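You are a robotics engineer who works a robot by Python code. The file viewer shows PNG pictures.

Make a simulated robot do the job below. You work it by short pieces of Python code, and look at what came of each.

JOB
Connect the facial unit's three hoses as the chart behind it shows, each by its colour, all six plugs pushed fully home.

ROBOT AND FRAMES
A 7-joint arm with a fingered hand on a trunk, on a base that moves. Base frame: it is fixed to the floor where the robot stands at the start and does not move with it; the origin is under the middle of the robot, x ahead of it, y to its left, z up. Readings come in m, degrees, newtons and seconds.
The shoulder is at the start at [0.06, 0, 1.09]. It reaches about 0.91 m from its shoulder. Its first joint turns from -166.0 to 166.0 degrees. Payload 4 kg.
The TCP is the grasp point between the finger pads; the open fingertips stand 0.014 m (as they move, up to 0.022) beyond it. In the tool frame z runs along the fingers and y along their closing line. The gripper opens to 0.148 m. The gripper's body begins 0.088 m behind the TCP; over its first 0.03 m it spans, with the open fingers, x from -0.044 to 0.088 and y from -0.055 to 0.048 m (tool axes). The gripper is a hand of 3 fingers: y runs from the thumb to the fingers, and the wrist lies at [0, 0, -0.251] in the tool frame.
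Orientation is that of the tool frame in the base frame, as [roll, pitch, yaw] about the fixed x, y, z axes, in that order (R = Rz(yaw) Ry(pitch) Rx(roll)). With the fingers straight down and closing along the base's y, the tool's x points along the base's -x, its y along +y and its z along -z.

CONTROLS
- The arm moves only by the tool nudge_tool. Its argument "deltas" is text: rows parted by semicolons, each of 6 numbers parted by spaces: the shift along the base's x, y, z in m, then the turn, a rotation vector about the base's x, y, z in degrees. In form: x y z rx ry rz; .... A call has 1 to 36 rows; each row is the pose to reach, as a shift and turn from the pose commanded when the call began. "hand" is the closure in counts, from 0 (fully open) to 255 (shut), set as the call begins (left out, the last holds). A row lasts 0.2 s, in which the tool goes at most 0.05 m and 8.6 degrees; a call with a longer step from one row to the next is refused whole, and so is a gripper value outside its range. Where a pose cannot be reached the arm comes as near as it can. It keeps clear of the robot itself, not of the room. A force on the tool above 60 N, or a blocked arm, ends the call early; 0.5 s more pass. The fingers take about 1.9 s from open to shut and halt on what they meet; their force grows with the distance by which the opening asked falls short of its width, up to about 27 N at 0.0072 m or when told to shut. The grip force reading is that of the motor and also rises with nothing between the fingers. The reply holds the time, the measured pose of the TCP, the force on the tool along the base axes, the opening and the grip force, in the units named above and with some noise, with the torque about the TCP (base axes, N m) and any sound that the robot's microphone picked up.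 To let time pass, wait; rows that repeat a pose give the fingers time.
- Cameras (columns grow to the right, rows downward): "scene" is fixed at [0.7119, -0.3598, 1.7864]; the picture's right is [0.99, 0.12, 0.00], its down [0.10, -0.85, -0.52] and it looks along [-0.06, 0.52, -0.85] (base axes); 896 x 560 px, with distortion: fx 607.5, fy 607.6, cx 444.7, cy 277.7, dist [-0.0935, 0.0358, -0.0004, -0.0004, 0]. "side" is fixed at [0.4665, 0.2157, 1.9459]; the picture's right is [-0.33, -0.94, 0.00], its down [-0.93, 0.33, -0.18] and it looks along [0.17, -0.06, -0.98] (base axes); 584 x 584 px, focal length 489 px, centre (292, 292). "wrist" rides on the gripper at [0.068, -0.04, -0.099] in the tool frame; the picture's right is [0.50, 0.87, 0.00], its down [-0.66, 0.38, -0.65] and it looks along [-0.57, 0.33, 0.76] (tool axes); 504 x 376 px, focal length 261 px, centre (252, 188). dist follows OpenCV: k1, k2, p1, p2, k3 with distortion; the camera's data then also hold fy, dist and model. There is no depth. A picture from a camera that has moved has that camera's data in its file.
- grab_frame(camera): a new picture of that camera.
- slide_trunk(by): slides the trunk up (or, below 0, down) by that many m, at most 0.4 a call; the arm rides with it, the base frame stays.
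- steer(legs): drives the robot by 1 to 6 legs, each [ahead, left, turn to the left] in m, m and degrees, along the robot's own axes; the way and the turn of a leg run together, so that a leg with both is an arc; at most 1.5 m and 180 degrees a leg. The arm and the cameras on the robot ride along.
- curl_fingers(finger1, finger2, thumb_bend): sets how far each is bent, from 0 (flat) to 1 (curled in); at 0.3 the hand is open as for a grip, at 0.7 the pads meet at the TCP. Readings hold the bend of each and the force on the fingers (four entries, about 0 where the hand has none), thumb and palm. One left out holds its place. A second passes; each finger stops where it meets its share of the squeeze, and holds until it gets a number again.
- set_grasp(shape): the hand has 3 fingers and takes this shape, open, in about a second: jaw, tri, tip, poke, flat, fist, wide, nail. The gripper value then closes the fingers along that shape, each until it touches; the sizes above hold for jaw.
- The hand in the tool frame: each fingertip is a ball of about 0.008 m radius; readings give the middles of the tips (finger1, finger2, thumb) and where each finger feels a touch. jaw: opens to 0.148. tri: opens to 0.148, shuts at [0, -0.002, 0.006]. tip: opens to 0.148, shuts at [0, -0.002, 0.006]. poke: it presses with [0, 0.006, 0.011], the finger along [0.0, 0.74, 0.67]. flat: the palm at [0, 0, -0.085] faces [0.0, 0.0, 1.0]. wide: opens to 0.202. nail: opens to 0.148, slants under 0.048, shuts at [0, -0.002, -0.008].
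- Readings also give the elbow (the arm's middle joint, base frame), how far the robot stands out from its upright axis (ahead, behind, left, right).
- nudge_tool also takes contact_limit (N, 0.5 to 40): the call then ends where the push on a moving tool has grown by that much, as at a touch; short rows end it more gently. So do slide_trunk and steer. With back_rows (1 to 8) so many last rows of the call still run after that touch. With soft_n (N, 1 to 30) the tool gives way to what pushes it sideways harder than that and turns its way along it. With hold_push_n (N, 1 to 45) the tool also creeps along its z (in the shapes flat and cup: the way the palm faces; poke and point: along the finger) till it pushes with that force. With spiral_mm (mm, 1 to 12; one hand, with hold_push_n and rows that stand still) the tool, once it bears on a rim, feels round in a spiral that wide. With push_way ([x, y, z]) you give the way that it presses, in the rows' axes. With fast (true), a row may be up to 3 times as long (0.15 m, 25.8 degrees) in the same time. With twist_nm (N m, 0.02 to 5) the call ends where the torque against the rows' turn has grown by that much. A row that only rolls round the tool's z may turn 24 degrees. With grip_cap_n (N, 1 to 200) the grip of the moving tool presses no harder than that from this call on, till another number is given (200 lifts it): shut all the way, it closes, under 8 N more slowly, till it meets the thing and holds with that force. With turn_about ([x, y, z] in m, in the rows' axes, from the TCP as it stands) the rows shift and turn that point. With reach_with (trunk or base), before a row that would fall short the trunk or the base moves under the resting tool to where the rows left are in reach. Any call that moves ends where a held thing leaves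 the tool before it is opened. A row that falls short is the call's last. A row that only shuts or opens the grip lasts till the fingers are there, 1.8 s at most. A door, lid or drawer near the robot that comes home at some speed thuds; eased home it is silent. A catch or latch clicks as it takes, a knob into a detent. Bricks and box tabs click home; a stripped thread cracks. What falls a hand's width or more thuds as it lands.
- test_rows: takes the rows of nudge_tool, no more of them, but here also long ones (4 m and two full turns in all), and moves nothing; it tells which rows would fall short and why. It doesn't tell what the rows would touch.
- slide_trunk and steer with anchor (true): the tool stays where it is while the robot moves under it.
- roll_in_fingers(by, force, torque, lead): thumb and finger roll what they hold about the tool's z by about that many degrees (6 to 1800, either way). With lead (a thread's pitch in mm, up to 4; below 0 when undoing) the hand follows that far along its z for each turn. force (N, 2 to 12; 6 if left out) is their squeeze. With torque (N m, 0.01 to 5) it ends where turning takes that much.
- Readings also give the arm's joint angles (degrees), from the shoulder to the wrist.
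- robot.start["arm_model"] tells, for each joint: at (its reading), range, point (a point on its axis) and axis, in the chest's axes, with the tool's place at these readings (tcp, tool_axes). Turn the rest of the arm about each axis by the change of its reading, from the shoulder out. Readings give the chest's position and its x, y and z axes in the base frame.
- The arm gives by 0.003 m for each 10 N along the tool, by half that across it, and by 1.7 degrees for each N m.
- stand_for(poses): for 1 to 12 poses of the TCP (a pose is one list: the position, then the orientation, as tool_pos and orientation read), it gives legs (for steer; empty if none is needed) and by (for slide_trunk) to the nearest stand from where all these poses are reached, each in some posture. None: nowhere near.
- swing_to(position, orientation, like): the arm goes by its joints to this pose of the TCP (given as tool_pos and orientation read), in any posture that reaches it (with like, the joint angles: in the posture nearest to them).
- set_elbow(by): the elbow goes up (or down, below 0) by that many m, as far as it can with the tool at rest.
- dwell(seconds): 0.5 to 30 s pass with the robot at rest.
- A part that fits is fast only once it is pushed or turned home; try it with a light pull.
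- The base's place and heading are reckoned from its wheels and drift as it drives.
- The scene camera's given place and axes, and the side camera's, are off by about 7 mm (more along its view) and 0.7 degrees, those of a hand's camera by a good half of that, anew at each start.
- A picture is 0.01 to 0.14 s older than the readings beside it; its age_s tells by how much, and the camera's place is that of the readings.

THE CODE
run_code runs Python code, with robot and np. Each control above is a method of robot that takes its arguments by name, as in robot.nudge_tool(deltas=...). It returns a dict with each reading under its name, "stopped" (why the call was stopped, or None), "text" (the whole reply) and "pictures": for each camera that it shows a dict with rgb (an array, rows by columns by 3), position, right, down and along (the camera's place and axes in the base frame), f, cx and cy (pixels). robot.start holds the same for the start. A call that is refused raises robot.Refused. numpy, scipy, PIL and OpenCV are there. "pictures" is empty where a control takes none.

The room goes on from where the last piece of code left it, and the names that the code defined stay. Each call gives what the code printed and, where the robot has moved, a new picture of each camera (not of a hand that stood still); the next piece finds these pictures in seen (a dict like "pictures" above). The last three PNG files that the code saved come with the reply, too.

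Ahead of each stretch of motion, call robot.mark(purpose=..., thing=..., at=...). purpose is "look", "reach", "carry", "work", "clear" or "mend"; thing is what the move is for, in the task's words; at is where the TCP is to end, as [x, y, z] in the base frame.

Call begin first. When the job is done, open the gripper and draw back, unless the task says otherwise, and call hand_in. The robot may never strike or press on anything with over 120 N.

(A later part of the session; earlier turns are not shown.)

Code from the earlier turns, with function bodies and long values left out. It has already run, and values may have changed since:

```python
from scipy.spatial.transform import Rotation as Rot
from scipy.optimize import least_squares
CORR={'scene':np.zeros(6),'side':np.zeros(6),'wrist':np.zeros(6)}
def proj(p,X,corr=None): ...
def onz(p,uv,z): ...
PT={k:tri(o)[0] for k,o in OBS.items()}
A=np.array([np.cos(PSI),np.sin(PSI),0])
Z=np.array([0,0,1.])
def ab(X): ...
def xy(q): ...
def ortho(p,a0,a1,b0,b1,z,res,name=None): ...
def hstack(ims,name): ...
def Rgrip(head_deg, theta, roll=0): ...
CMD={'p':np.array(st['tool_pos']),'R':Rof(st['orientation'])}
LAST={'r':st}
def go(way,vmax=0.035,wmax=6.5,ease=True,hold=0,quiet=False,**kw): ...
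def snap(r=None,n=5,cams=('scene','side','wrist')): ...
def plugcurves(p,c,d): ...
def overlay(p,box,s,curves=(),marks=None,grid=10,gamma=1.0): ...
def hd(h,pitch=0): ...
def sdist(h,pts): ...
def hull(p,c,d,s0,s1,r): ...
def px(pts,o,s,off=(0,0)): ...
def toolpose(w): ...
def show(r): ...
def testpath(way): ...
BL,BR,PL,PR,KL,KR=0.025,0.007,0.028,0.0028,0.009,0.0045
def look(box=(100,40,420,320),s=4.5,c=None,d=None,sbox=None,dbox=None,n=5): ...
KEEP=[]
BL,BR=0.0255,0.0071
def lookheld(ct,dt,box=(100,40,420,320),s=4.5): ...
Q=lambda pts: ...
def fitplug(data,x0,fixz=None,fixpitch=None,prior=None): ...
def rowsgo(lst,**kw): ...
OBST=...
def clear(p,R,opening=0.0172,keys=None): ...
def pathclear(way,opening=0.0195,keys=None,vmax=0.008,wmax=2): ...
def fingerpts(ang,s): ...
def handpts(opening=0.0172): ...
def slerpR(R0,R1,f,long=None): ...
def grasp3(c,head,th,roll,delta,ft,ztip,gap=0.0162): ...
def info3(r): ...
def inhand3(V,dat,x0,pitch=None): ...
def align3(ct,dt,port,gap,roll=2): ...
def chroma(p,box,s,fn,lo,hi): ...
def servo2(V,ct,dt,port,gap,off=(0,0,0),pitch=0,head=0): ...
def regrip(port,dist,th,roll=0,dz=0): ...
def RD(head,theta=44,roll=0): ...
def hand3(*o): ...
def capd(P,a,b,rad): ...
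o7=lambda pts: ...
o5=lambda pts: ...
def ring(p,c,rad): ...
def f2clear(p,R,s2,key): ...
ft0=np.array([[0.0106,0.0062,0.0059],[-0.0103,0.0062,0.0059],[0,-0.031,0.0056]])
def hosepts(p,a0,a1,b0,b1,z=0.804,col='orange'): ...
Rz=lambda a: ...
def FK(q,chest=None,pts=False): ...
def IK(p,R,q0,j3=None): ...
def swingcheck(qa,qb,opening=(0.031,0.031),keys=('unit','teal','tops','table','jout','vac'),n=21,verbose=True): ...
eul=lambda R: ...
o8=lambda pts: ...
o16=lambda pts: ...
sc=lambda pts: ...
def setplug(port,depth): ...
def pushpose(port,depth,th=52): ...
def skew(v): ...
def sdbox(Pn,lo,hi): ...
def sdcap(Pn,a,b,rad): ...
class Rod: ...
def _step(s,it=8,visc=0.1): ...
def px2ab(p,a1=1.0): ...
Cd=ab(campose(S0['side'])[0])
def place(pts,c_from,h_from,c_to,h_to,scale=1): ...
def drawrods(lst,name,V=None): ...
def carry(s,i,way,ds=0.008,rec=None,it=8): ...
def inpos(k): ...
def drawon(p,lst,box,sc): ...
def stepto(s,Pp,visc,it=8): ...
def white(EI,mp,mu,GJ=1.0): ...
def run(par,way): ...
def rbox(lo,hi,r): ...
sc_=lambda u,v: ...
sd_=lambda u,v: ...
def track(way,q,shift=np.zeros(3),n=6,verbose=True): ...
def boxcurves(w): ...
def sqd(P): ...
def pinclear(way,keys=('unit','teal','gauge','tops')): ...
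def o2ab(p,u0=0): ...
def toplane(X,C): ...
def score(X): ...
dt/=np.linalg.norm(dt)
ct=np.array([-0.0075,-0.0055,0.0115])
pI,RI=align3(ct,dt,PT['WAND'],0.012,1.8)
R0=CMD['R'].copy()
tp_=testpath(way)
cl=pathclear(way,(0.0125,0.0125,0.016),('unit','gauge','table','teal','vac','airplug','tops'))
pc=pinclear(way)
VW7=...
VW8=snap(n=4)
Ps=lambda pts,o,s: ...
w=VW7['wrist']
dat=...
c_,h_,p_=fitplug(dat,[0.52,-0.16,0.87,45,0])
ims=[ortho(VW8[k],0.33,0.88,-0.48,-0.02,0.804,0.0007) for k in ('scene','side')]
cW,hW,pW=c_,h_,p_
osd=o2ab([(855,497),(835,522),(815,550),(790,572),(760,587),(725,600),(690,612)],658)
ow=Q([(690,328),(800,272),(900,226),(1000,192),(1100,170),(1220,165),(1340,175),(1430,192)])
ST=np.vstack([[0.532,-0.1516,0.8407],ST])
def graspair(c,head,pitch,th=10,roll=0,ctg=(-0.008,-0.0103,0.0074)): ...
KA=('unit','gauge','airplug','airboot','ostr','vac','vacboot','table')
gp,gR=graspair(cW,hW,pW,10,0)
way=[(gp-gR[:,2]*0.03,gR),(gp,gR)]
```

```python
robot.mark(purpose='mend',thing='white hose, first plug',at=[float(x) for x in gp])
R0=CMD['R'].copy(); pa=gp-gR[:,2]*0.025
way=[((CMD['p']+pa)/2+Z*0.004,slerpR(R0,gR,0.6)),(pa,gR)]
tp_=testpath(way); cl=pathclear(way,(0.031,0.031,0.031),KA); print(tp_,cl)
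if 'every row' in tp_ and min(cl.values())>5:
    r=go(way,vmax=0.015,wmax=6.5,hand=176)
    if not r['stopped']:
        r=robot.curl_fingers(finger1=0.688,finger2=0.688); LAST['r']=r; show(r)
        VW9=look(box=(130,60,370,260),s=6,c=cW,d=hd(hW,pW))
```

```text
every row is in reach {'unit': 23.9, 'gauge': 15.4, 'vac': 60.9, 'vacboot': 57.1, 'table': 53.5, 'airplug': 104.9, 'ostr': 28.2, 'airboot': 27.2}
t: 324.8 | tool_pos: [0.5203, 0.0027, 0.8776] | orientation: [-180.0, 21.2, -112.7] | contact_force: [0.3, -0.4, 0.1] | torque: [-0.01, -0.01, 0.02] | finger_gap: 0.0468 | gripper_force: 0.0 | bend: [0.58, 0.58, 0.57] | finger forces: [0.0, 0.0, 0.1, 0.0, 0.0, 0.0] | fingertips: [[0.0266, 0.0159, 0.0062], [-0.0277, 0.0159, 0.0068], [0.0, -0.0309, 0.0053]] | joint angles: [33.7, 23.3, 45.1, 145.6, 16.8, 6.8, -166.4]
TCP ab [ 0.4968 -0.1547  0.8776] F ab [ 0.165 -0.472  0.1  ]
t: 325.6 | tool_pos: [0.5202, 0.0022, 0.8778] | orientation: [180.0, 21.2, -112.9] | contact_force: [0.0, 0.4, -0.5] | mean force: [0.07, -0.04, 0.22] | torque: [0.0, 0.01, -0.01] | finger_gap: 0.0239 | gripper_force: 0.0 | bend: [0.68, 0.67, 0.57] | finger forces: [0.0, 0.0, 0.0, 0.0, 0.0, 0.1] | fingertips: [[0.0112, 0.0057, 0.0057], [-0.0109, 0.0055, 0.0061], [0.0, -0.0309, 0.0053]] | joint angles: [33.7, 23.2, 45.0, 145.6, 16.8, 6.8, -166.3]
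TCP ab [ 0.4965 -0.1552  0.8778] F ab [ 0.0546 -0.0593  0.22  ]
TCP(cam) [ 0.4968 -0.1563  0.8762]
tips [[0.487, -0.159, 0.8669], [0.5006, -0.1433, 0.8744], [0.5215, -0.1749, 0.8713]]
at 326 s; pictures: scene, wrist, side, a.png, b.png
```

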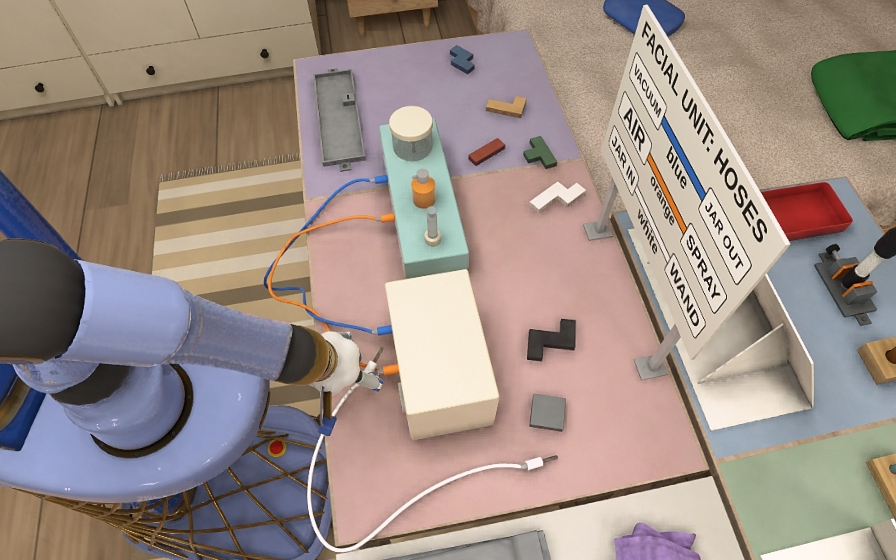

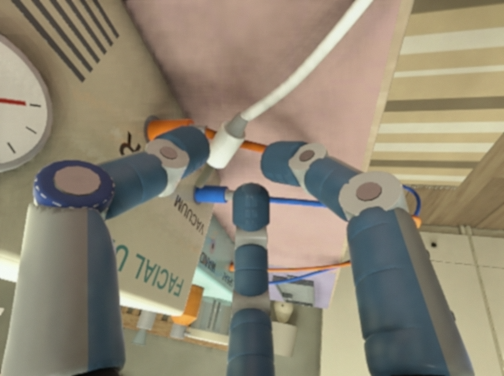

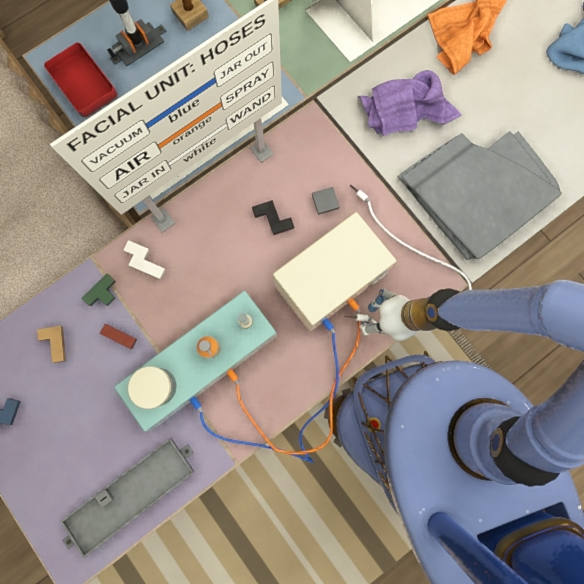

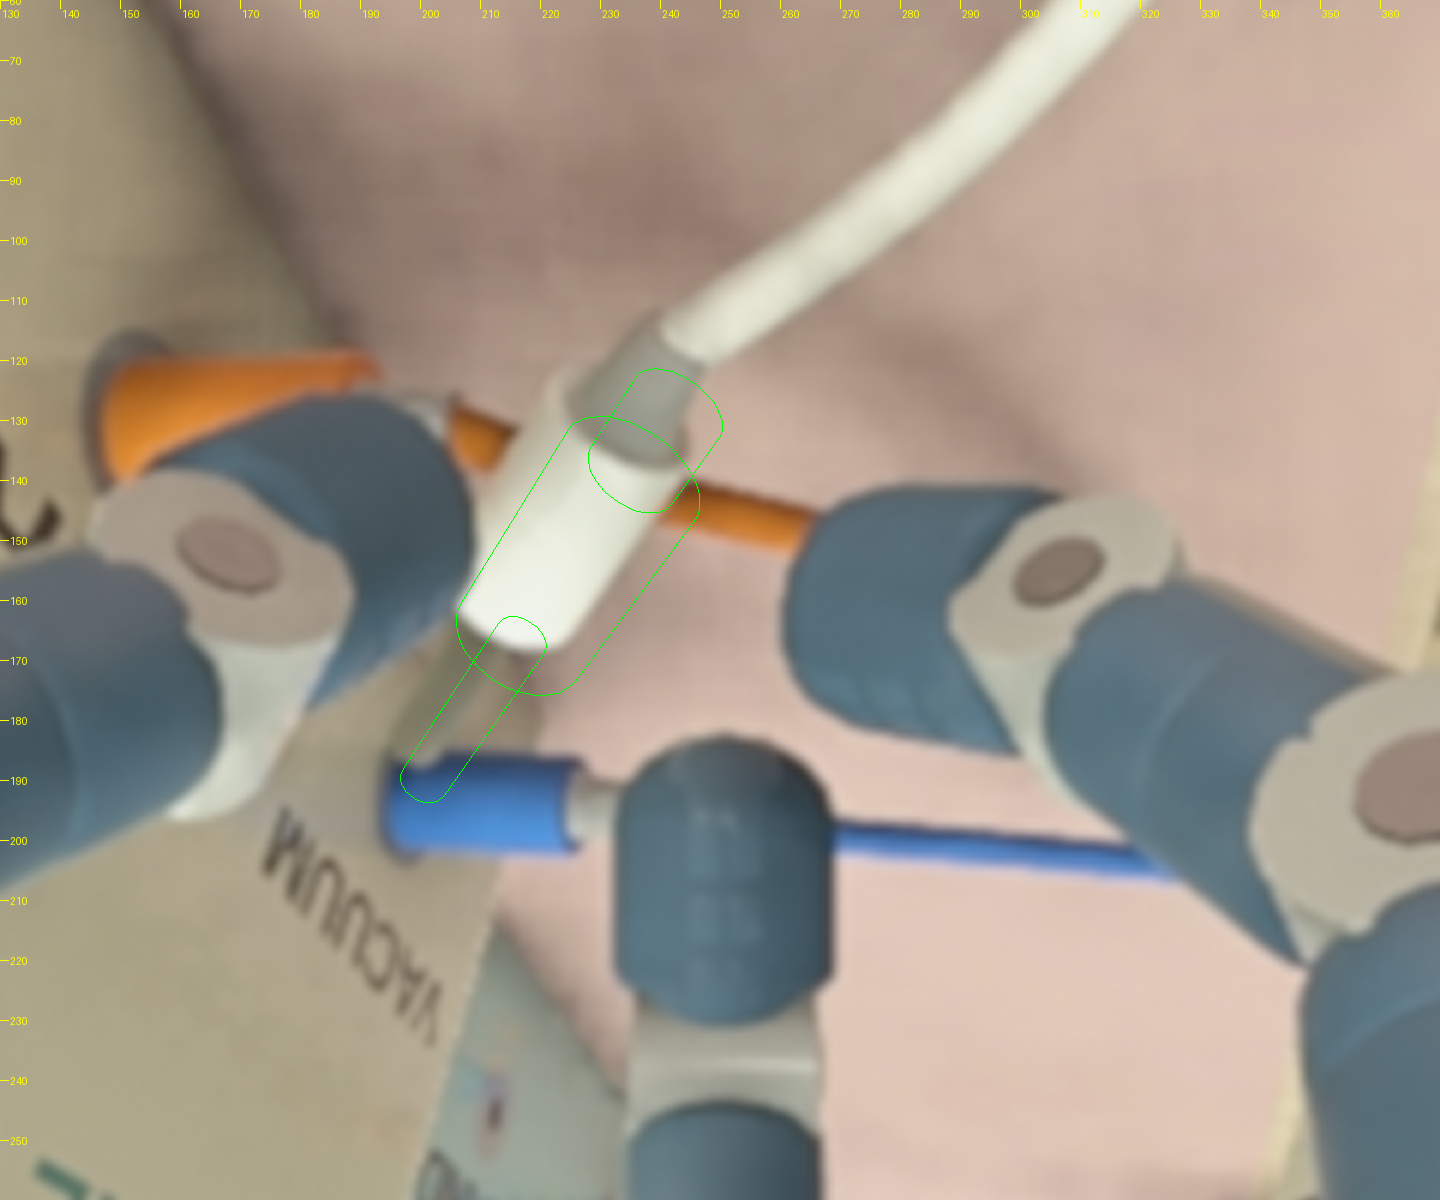

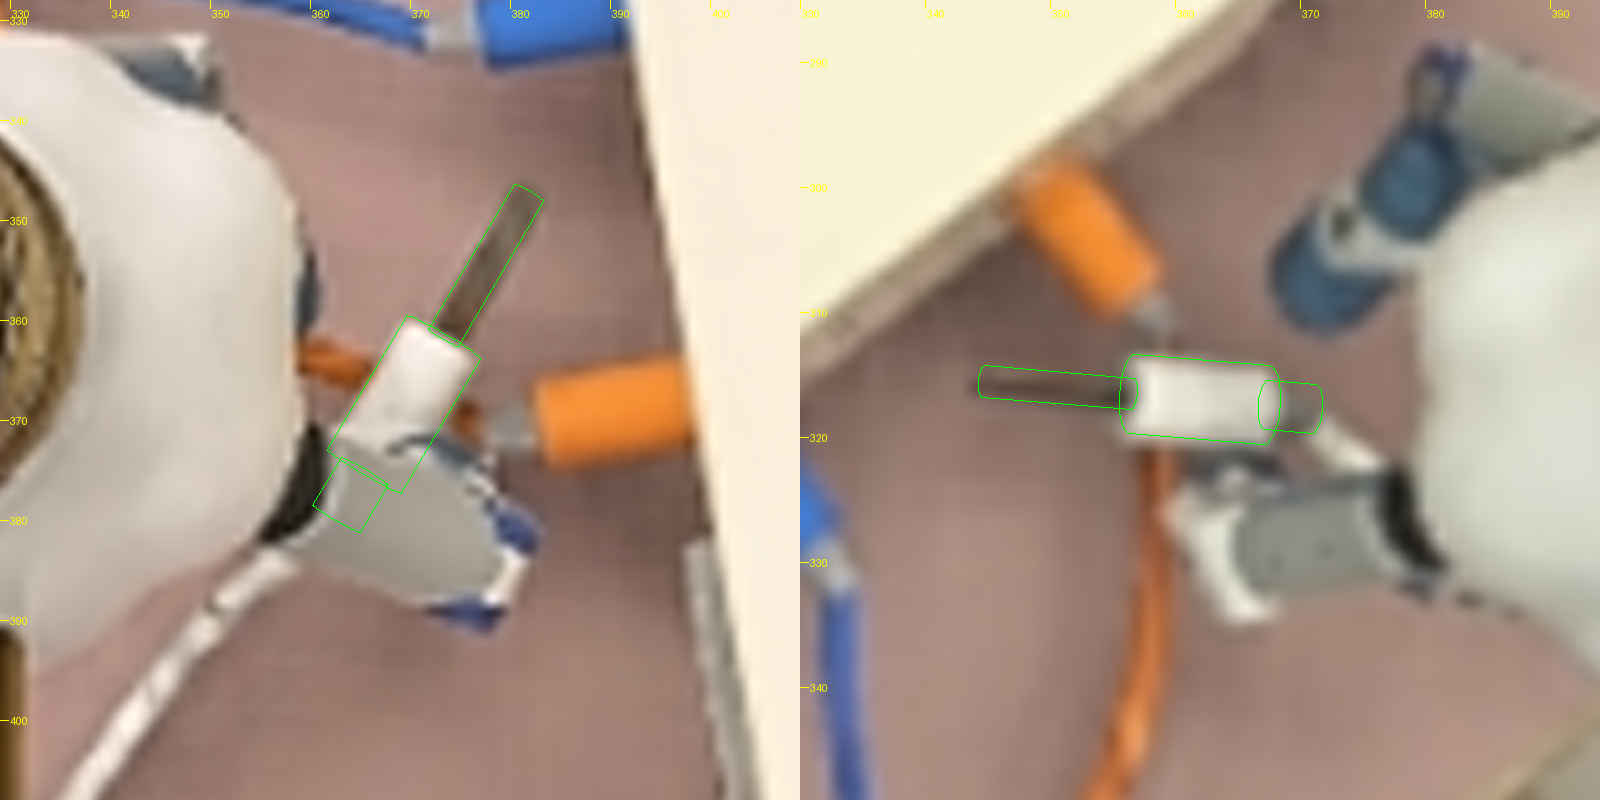

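```python
def refc(p): return sum([plugcurves(p,PT[k]-A*(BL/2+0.0005),A) for k in ('AIR','VAC')],[])+boxcurves(p)[8:]
overlay(VW9['wrist'],(130,90,290,260),8,refc(VW9['wrist']),gamma=0.8).save('a.png')
hstack([overlay(VW7['wrist'],(180,100,290,210),6,refc(VW7['wrist']),gamma=0.8),overlay(VW7['scene'],(355,320,410,385),10,refc(VW7['scene']))],'b.png')
overlay(VW9['side'],(320,285,384,340),14,refc(VW9['side'])).save('c.png')
```

```text
at 326 s; pictures: a.png, b.png, c.png
```

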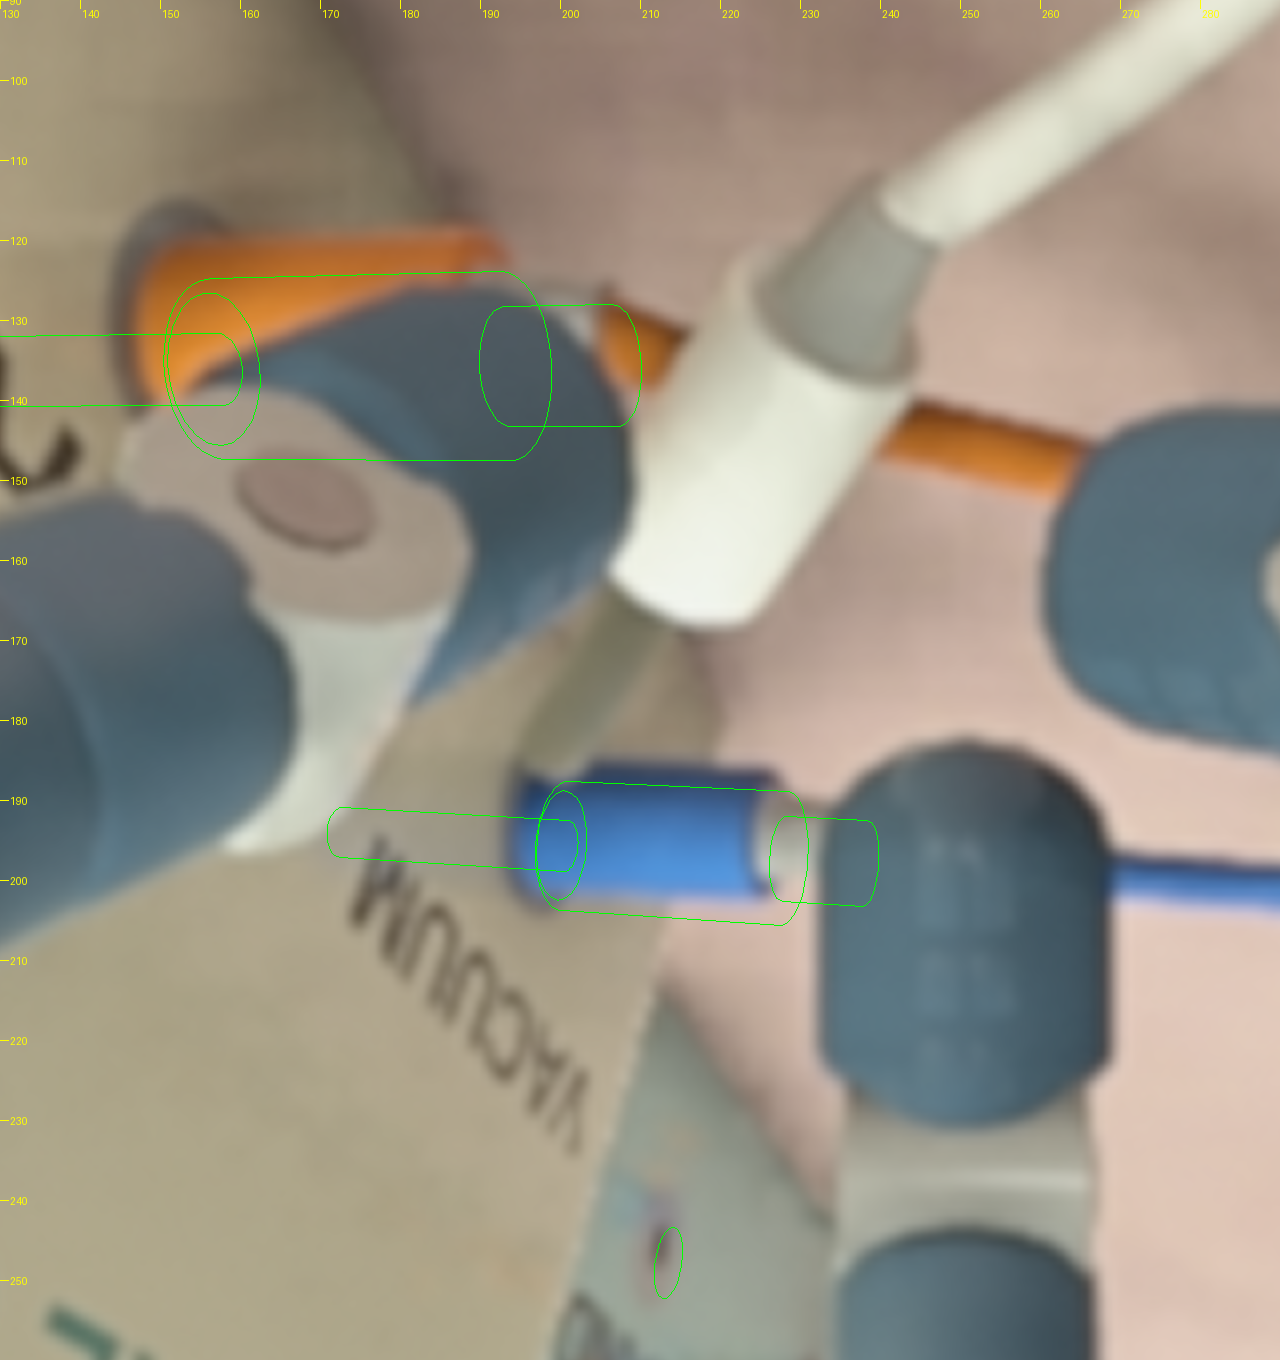

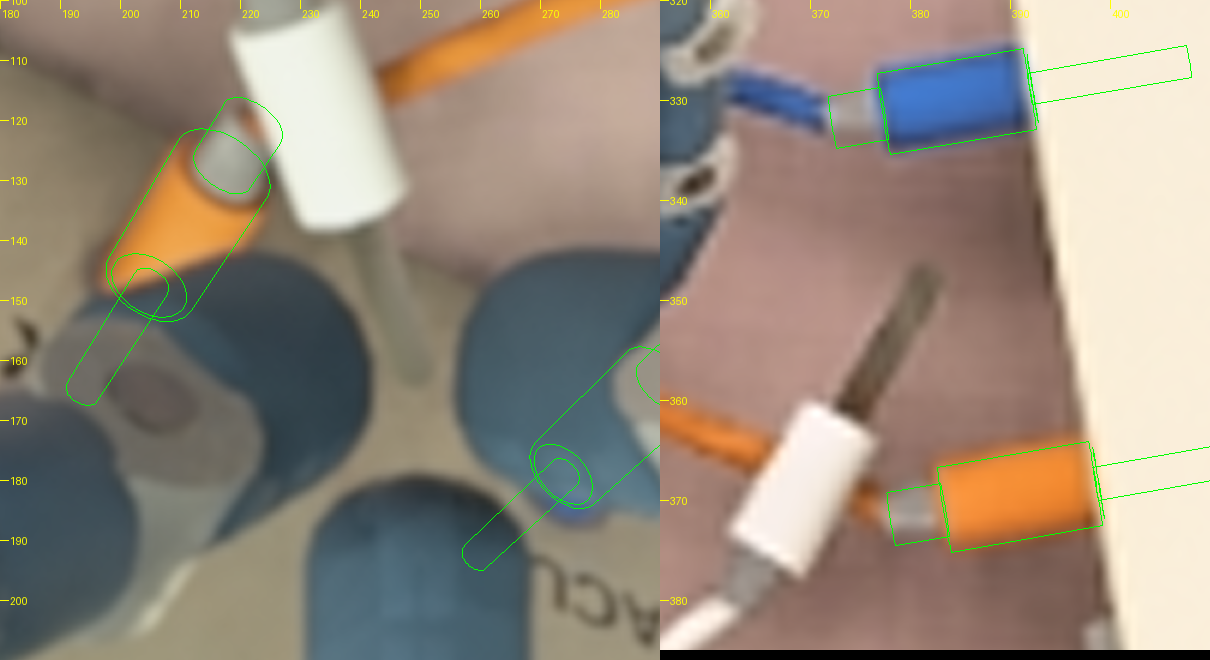

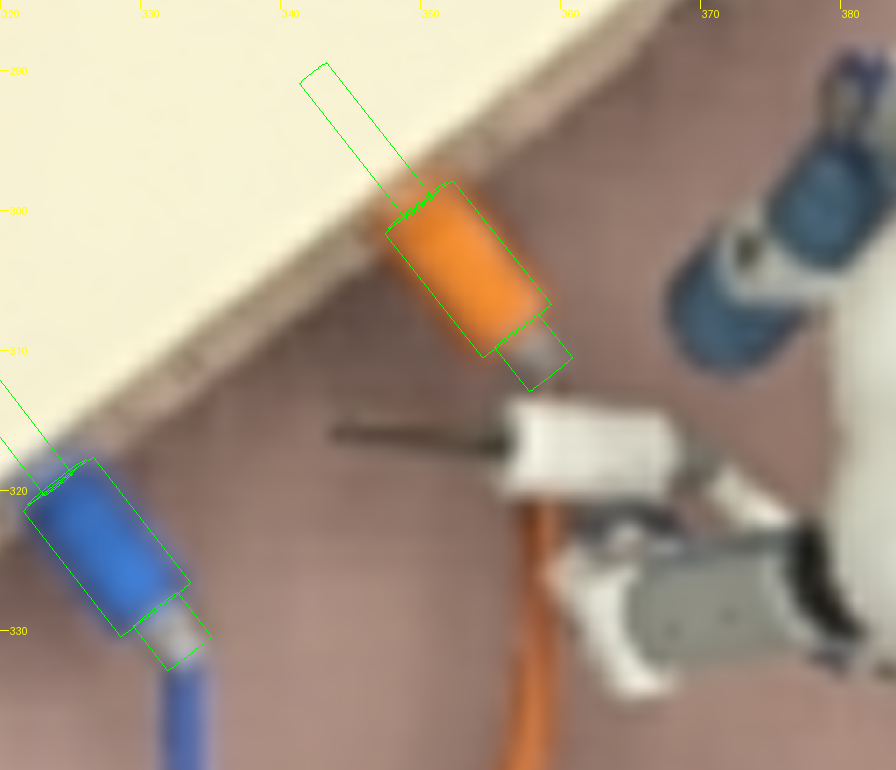

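```python
def plugres(p,k,pts,c,d):
    if k=='b': return sdist(hull(p,c,d,-BL/2,BL/2,BR),pts)/0.5
    if k=='p': return sdist(hull(p,c,d,BL/2,BL/2+PL,PR),pts)/0.5
    return (proj(p,c+d*{'t':BL/2+PL,'c':0,'e':-BL/2-KL}[k])-pts[0])/0.4
def joint(dat,anch,views,x0,sp=0.002,sr=0.2,prior=None):
    def f(x):
        for i,v in enumerate(views): CORR[id(v)]=x[5+6*i:11+6*i]
        c=xy(x[:3]); d=hd(x[3],x[4]); o=[plugres(p,k,pts,c,d) for p,k,pts in dat]
        for p,k,name,pts in anch:
            o.append((proj(p,PT[name])-pts[0])/0.5 if k=='port' else plugres(p,k,pts,PT[name]-A*(BL/2+0.0005),A))
        for i in range(len(views)): o+=[x[5+6*i:8+6*i]/sp,x[8+6*i:11+6*i]/np.radians(sr)]
        if prior: o.append(prior(c,d))
        return np.concatenate(o)
    s=least_squares(f,np.r_[x0,np.zeros(6*len(views))],x_scale=[1e-3]*3+[1,1]+[1e-3]*6*len(views)); f(s.x); KEEP.extend(views)
    sd=np.sqrt(np.diag(np.linalg.pinv(s.jac.T@s.jac))); print('plug',s.x[:5],'sd',sd[:5],'rms',np.sqrt((s.fun**2).mean()).round(2))
    for v in views: print('view',ab(CORR[id(v)][:3])*1000,np.degrees(CORR[id(v)][3:]))
    return xy(s.x[:3]),s.x[3],s.x[4]
w7=VW7['wrist']; w9=VW9['wrist']; P8=lambda p:Ps(p,(130,90),8); P7=lambda p:Ps(p,(180,100),6)
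dat=[(w7,'b',Q([(531,272),(570,375),(600,462),(650,471),(708,430),(672,330),(641,248)])),(w7,'p',Q([(648,490),(690,480),(672,570),(725,570),(715,628)])),
     (VW7['scene'],'t',Ps([(697,328)],(312,314),10)),(VW7['scene'],'c',Ps([(572,548)],(312,314),10)),(VW9['side'],'t',Ps([(332,432)],(320,285),14)),(VW9['side'],'c',Ps([(590,452)],(320,285),14)),
     (w9,'b',P8([(725,272),(690,335),(660,395),(609,572),(660,616),(720,629),(757,608),(810,540),(880,445),(912,398)])),(w9,'p',P8([(590,610),(550,675),(660,665),(610,735),(548,779)]))]
anch=[(w9,'b','AIR',P8([(230,236),(350,232),(470,228),(137,320),(165,255)])),(w9,'b','VAC',P8([(620,760),(740,767),(600,899),(740,902),(513,835)])),(w9,'port','WAND',P8([(661,1249)])),
      (w7,'b','AIR',P7([(165,160),(125,230),(103,275),(245,245),(268,205)]))]
cW,hW,pW=joint(dat,anch,[w7,w9],[0.519,-0.147,0.8506,49.7,11.3])
T_,R_=toolpose(w9); print('in tool',R_.T@(cW-T_),R_.T@hd(hW,pW),ab(T_))
overlay(w9,(130,90,290,260),8,refc(w9)+plugcurves(w9,cW,hd(hW,pW)),gamma=0.8).save('a.png')
```

```text
plug [ 0.5192 -0.1469  0.8485 49.8644 11.3226] sd [0.0003 0.0003 0.0004 0.3001 0.6807] rms 1.1
view [ 0.3764  0.0528 -2.0667] [-0.0374  0.0235  0.0606]
view [-0.5266  3.6621  0.5553] [ 0.0073 -0.0009  0.0188]
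in tool [-0.0078 -0.0138  0.0334] [-0.9854  0.006   0.1702] [ 0.4962 -0.1526  0.8768]
at 326 s; pictures: a.png
```

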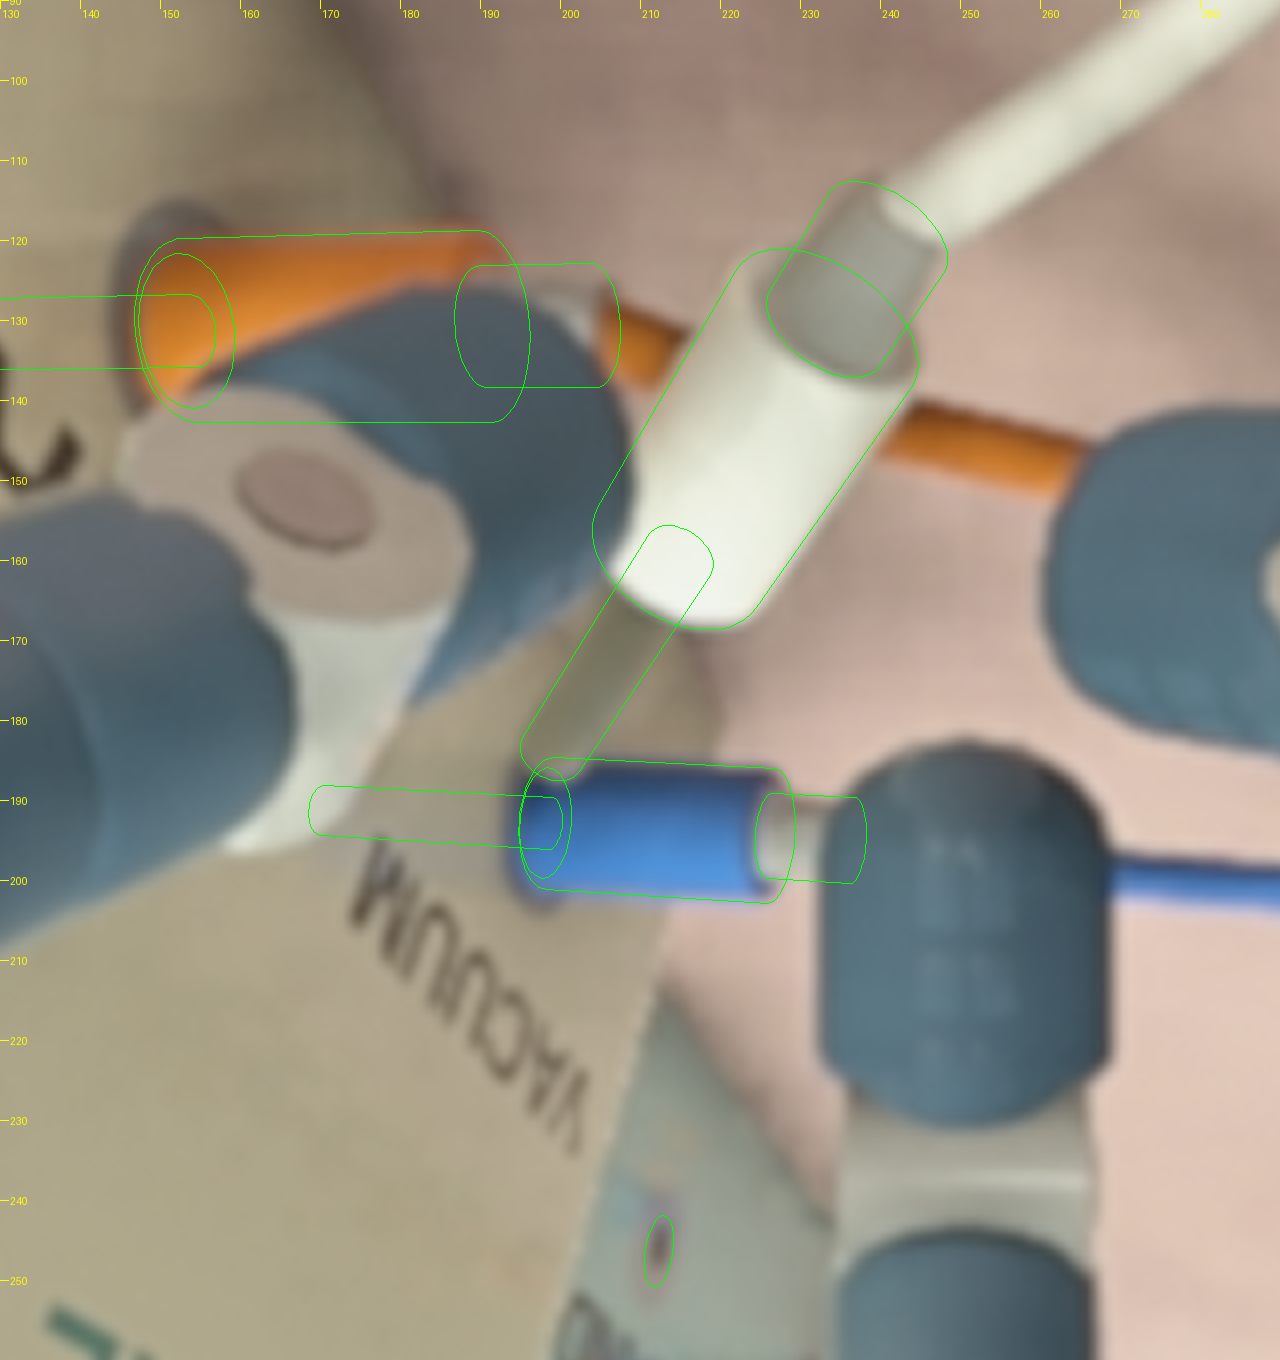

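```python
sh_t=R_.T@(cW-T_)-np.array([-0.008,-0.0103,0.0074]); print(sh_t)
p0=CMD['p'].copy(); R0=CMD['R'].copy()
way=[(p0+R_@np.r_[sh_t[:2],0.010],R0),(p0+R_@sh_t,R0)]
ctg=np.array([-0.008,-0.005,0.0074]); dtg=np.array([-0.985,-0.02,0.172]); dtg/=np.linalg.norm(dtg)
pI,RI=align3(ctg,dtg,PT['WAND'],0.012,0)
on=[(way[-1][0]+xy([-0.003,0.002,0.022]),R0),(xy([0.503,-0.085,0.888]),slerpR(R0,RI,0.35)),(xy([0.51,0.0,0.878]),slerpR(R0,RI,0.85)),(xy([0.528,0.056,0.858]),RI),(pI,RI)]
tp_=testpath(way+on); print(tp_); print(clear(T_+R_@sh_t,R_,(0.012,0.012,0.031),KA))
if 'every row' in tp_:
    r=go(way,vmax=0.005,wmax=2,contact_limit=3,hold=1); info3(r)
    VW10=look(box=(130,60,370,260),s=6,c=cW,d=hd(hW,pW))
```

```text
[ 0.0002 -0.0035  0.026 ]
every row is in reach
{'unit': 17.8, 'gauge': 9.3, 'vac': 52.6, 'vacboot': 49.3, 'table': 34.1, 'airplug': 107.6, 'ostr': 0.6, 'airboot': 4.1}
t: 327.6 | tool_pos: [0.5295, 0.0099, 0.8544] | orientation: [180.0, 21.2, -112.9] | contact_force: [-0.1, 0.4, 0.0] | torque: [-0.02, 0.0, -0.03] | finger_gap: 0.0229 | gripper_force: 0.0 | bend: [0.68, 0.68, 0.57] | finger forces: [0.0, 0.0, 0.1, 0.0, 0.0, 0.0] | fingertips: [[0.0103, 0.006, 0.0059], [-0.0109, 0.0055, 0.0061], [0.0, -0.0309, 0.0053]] | joint angles: [27.6, 28.7, 40.0, 144.0, 7.2, 2.4, -157.3]
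TCP ab [ 0.5077 -0.1507  0.8544] F ab [0.0256 0.4115 0.    ]
0 tip [ 0.4983 -0.1525  0.8452] no touch
1 tip [ 0.5116 -0.1377  0.8527] no touch
2 tip [ 0.5324 -0.1693  0.8495] no touch
TCP(cam) [ 0.5064 -0.1505  0.856 ]
tips [[0.497, -0.1523, 0.8468], [0.5103, -0.1376, 0.8543], [0.5312, -0.1691, 0.8511]]
at 328 s; pictures: scene, wrist, side, a.png, b.png
```

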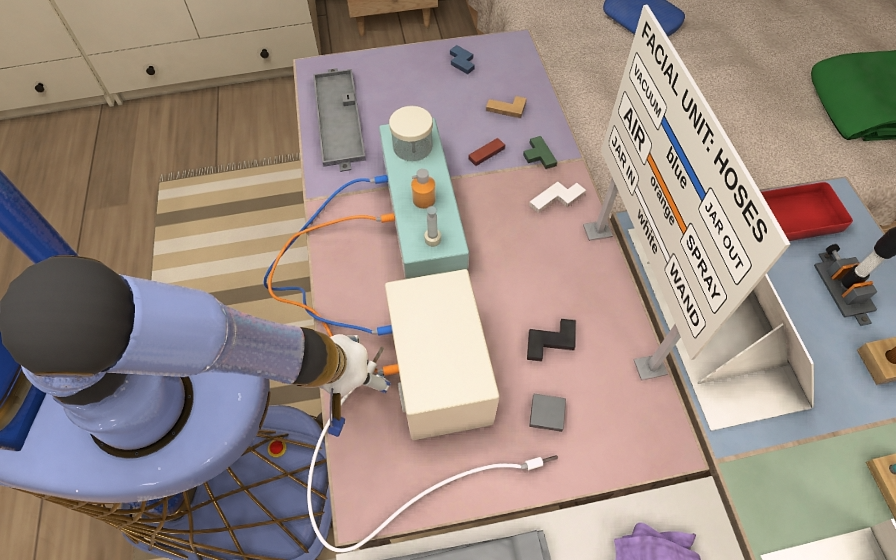

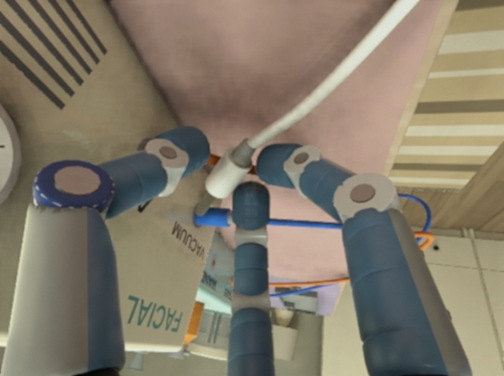

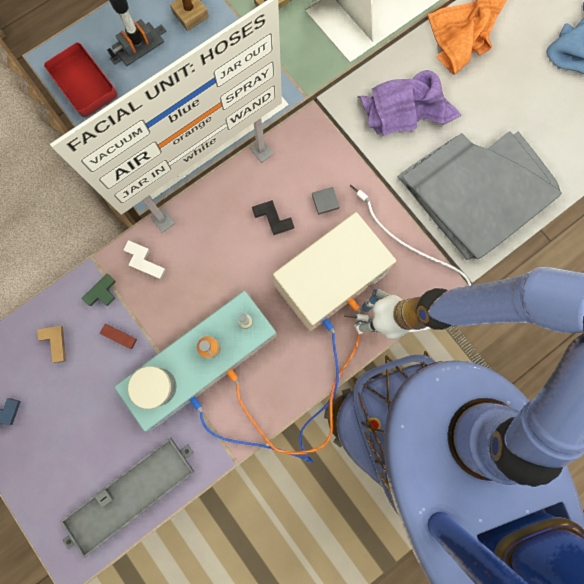

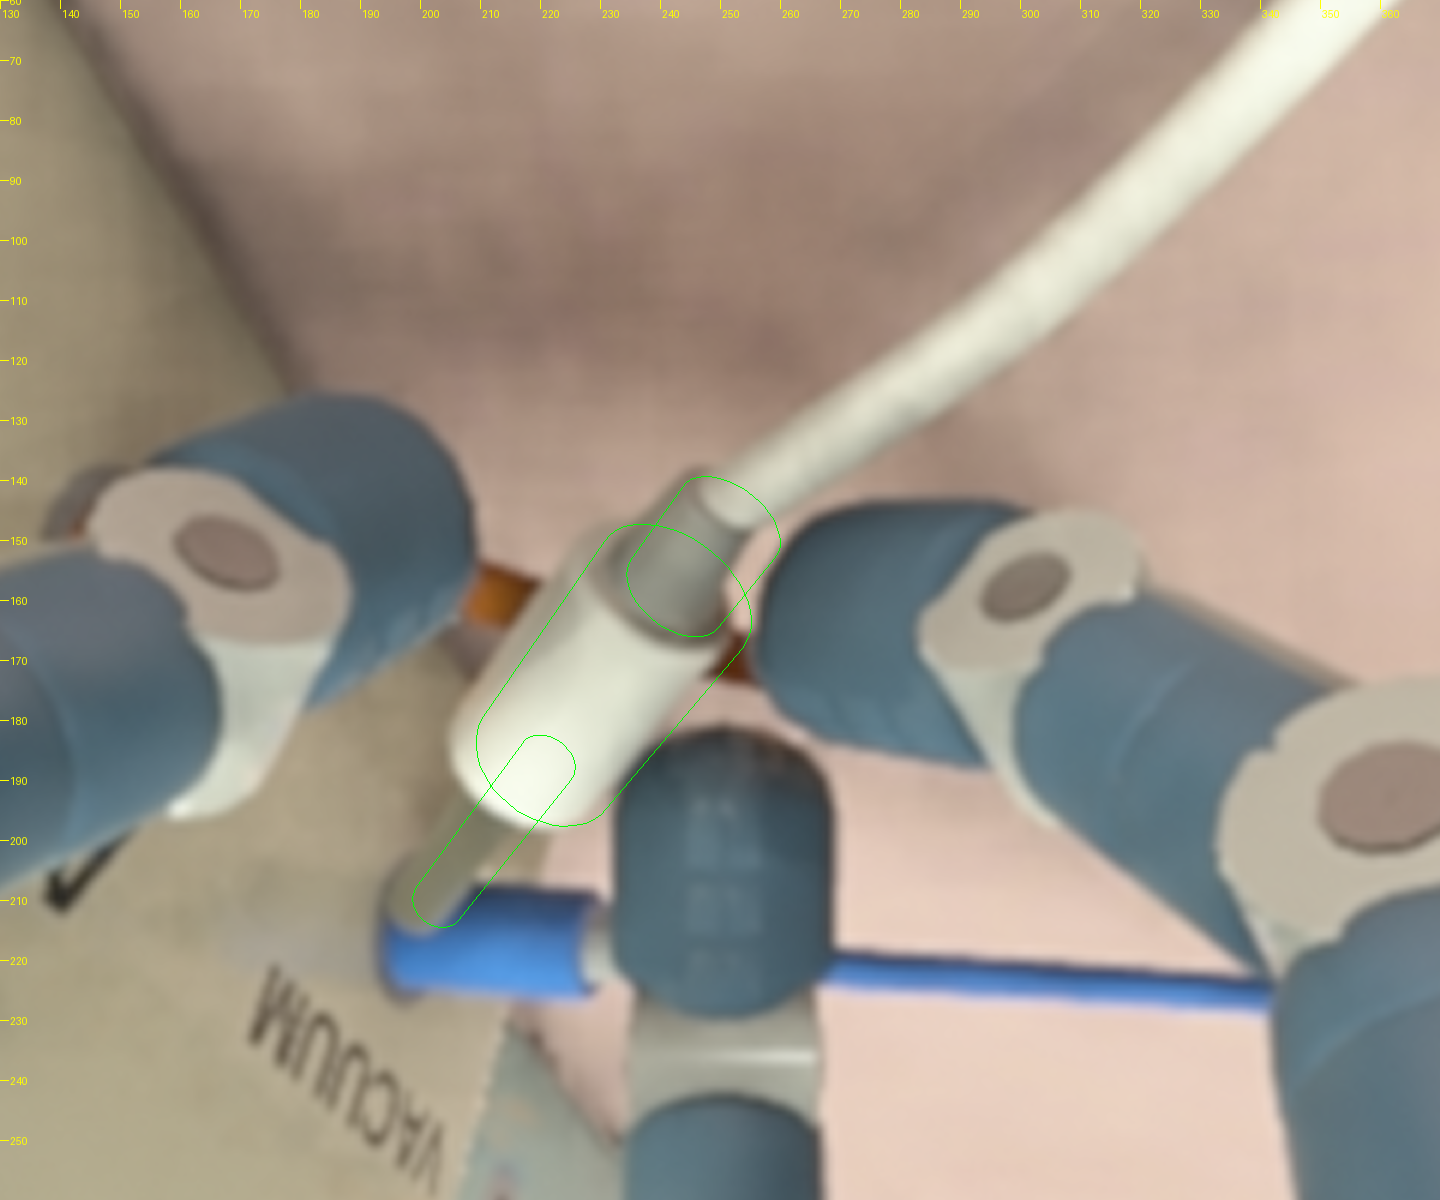

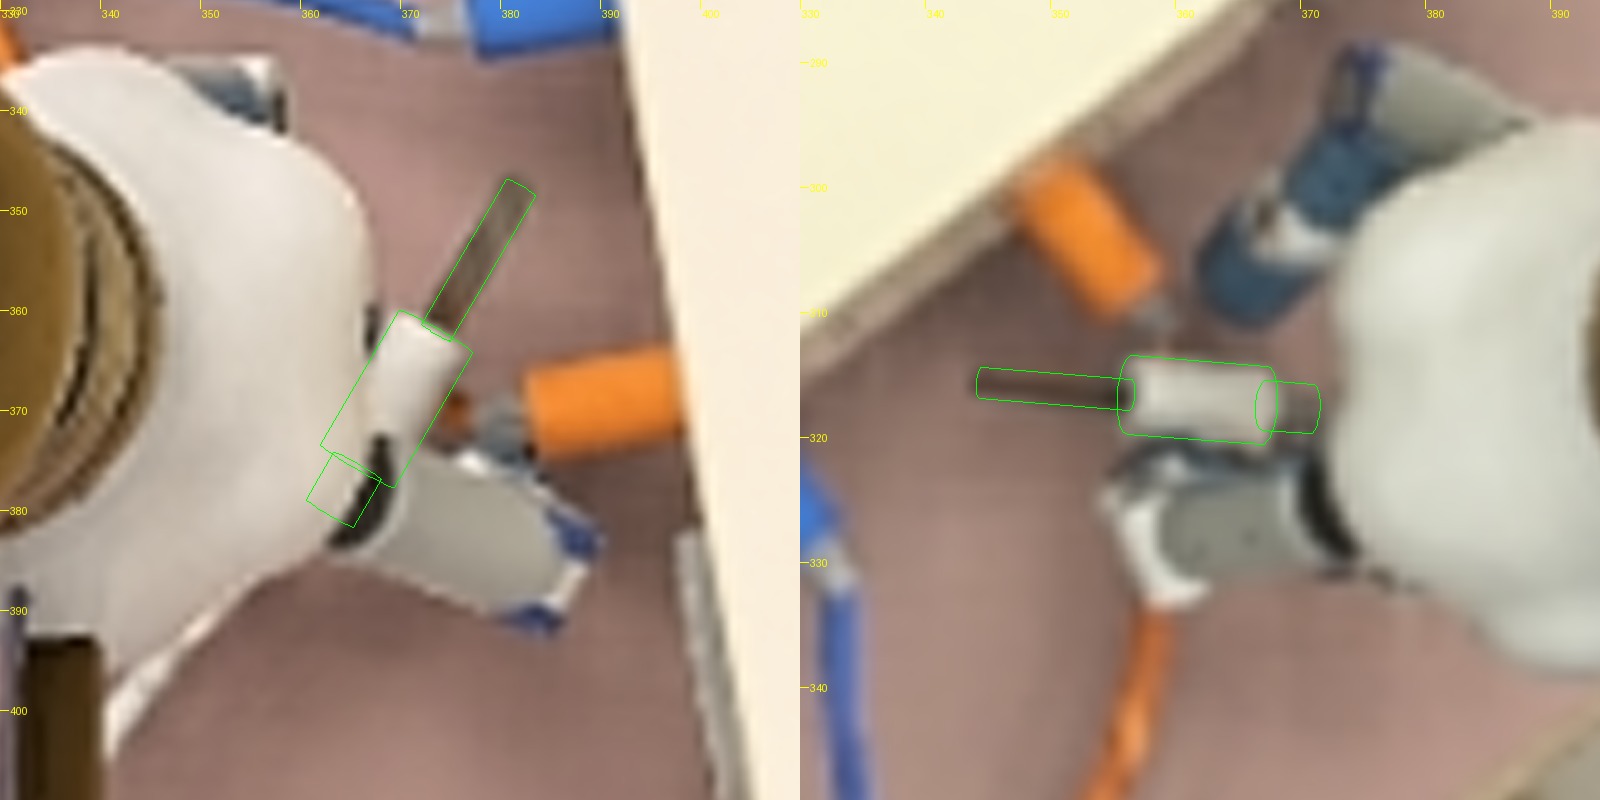

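```python
w10=VW10['wrist']
dat10=dat+[(w10,'b',Q([(585,540),(548,585),(500,657),(450,735),(466,790),(520,826),(575,829),(612,795),(670,718),(712,660)])),(w10,'p',Q([(445,820),(490,855),(455,905),(420,934),(390,912)]))]
anch10=anch+[(w10,'b','VAC',Q([(500,885),(560,889),(450,992),(560,998),(385,955)]))]
cW,hW,pW=joint(dat10,anch10,[w7,w9,w10],[0.519,-0.147,0.8486,49.7,11.3])
for ww in (w9,w10):
    T_,R_=toolpose(ww); print('in tool',R_.T@(cW-T_),R_.T@hd(hW,pW),ab(T_))
print(clear(T_,R_,(0.012,0.012,0.031),KA))
```

```text
plug [ 0.5191 -0.147   0.8485 49.8258 11.1598] sd [0.0003 0.0003 0.0003 0.2381 0.4884] rms 1.04
view [ 0.3541  0.0545 -2.1531] [-0.04    0.0254  0.0643]
view [-0.6704  3.6526  0.5668] [ 0.0077 -0.0055 -0.0018]
view [-0.473   2.79   -2.2254] [-0.0852  0.0465  0.1208]
in tool [-0.0078 -0.0138  0.0334] [-0.9849  0.0057  0.173 ] [ 0.4961 -0.1527  0.8768]
in tool [-0.0068 -0.0098  0.0082] [-0.9852  0.0023  0.1714] [ 0.5056 -0.1477  0.8537]
{'unit': 16.8, 'gauge': 8.3, 'vac': 52.7, 'vacboot': 49.4, 'table': 35.3, 'airplug': 107.7, 'ostr': 1.6, 'airboot': 4.1}
at 328 s; pictures: none, as the robot has not moved
```

```python
d_=ab(R_@np.array([0.0012,0.0003,0.0012]))*1000
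r=rowsgo([tuple(d_),tuple(d_)],contact_limit=3)
r=robot.curl_fingers(thumb_bend=0.675); LAST['r']=r; show(r); info3(r)
```

```text
t: 328.2 | tool_pos: [0.5288, 0.0105, 0.8524] | orientation: [180.0, 21.2, -112.9] | contact_force: [-0.6, 0.7, -0.1] | torque: [0.01, 0.0, -0.02] | finger_gap: 0.0229 | gripper_force: 0.0 | bend: [0.68, 0.68, 0.57] | finger forces: [0.0, 0.0, 0.0, 0.1, 0.1, 0.0] | fingertips: [[0.0103, 0.006, 0.0059], [-0.0109, 0.0055, 0.0061], [0.0, -0.0309, 0.0053]] | joint angles: [27.3, 29.0, 39.6, 144.0, 7.1, 2.0, -157.3]
TCP ab [ 0.5072 -0.1499  0.8524] F ab [-0.3603  0.8487 -0.1   ]
t: 329.5 | tool_pos: [0.5287, 0.0104, 0.8525] | orientation: [180.0, 21.2, -112.9] | contact_force: [-0.4, 0.0, 0.3] | mean force: [0.12, 0.0, 0.32] | torque: [-0.03, -0.03, -0.01] | finger_gap: 0.0098 | gripper_force: 14.2 | bend: [0.67, 0.67, 0.66] | finger forces: [5.3, 8.5, 0.0, 0.0, 14.5, 0.0] | fingertips: [[0.011, 0.0057, 0.006], [-0.0099, 0.0073, 0.0067], [-0.0002, -0.0156, 0.0068]] | touch: [[0.0104, 0.0006, 0.0083], [-0.0102, 0.0012, 0.0084], [-0.0004, -0.0124, 0.0083]] | joint angles: [27.3, 29.0, 39.6, 144.0, 7.1, 2.0, -157.3]
TCP ab [ 0.5071 -0.1499  0.8525] F ab [ 0.1144 -0.0363  0.32  ]
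0 tip [ 0.4975 -0.1524  0.8429] touch [ 0.5023 -0.1547  0.841 ] touch-tip tool [-0.6 -5.1  2.3] up -1.9
1 tip [ 0.5091 -0.1363  0.8498] touch [ 0.5143 -0.1396  0.8484] touch-tip tool [-0.3 -6.1  1.7] up -1.5
2 tip [ 0.5207 -0.1581  0.8462] touch [ 0.5187 -0.1554  0.8449] touch-tip tool [-0.2  3.2  1.5] up -1.3
at 330 s; pictures: scene, wrist, side
```

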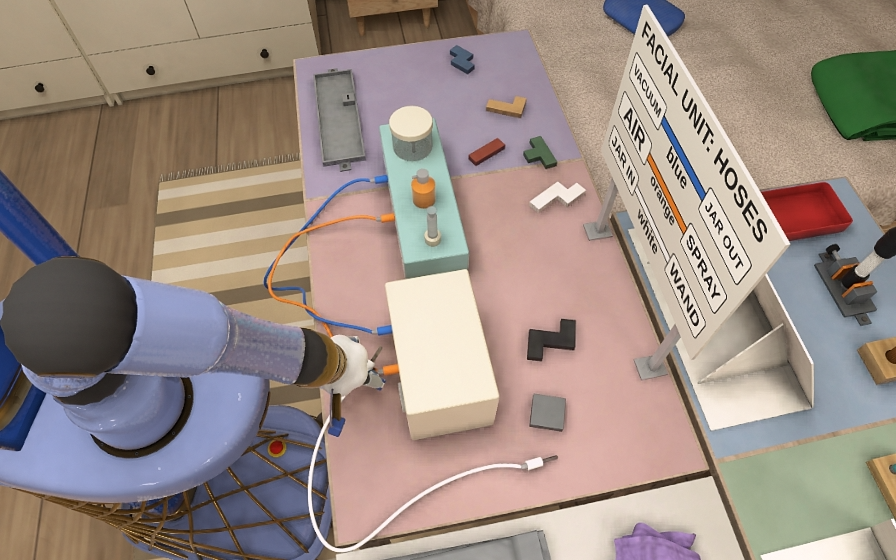

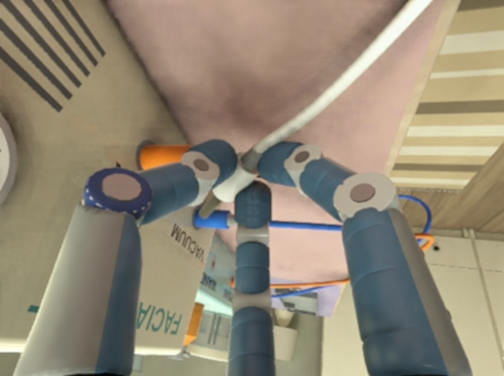

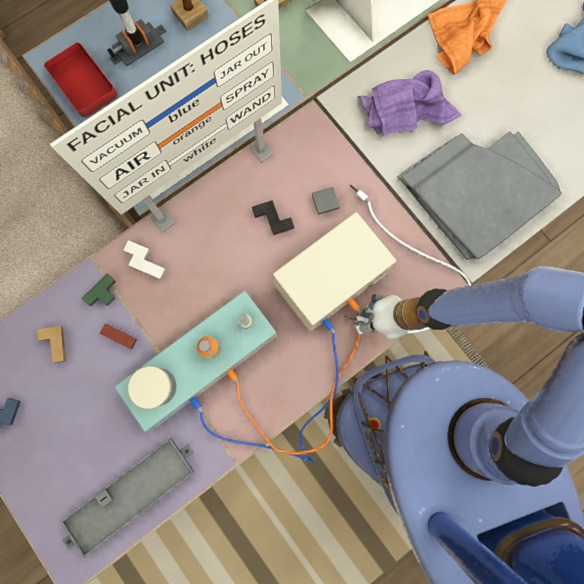

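```python
def prep(p,cam):
    p=dict(p); p['cam']=cam; p['rgbf']=p['rgb'].astype(np.float32); p['rd']=LAST['r']; return p
w11=prep(seen['wrist'],'wrist'); T_,R_=toolpose(w11)
overlay(w11,(180,120,290,230),11,plugcurves(w11,T_+R_@np.array([-0.008,-0.0048,0.007]),R_@dtg),gamma=0.8).save('a.png')
```

```text
at 330 s; pictures: a.png
```

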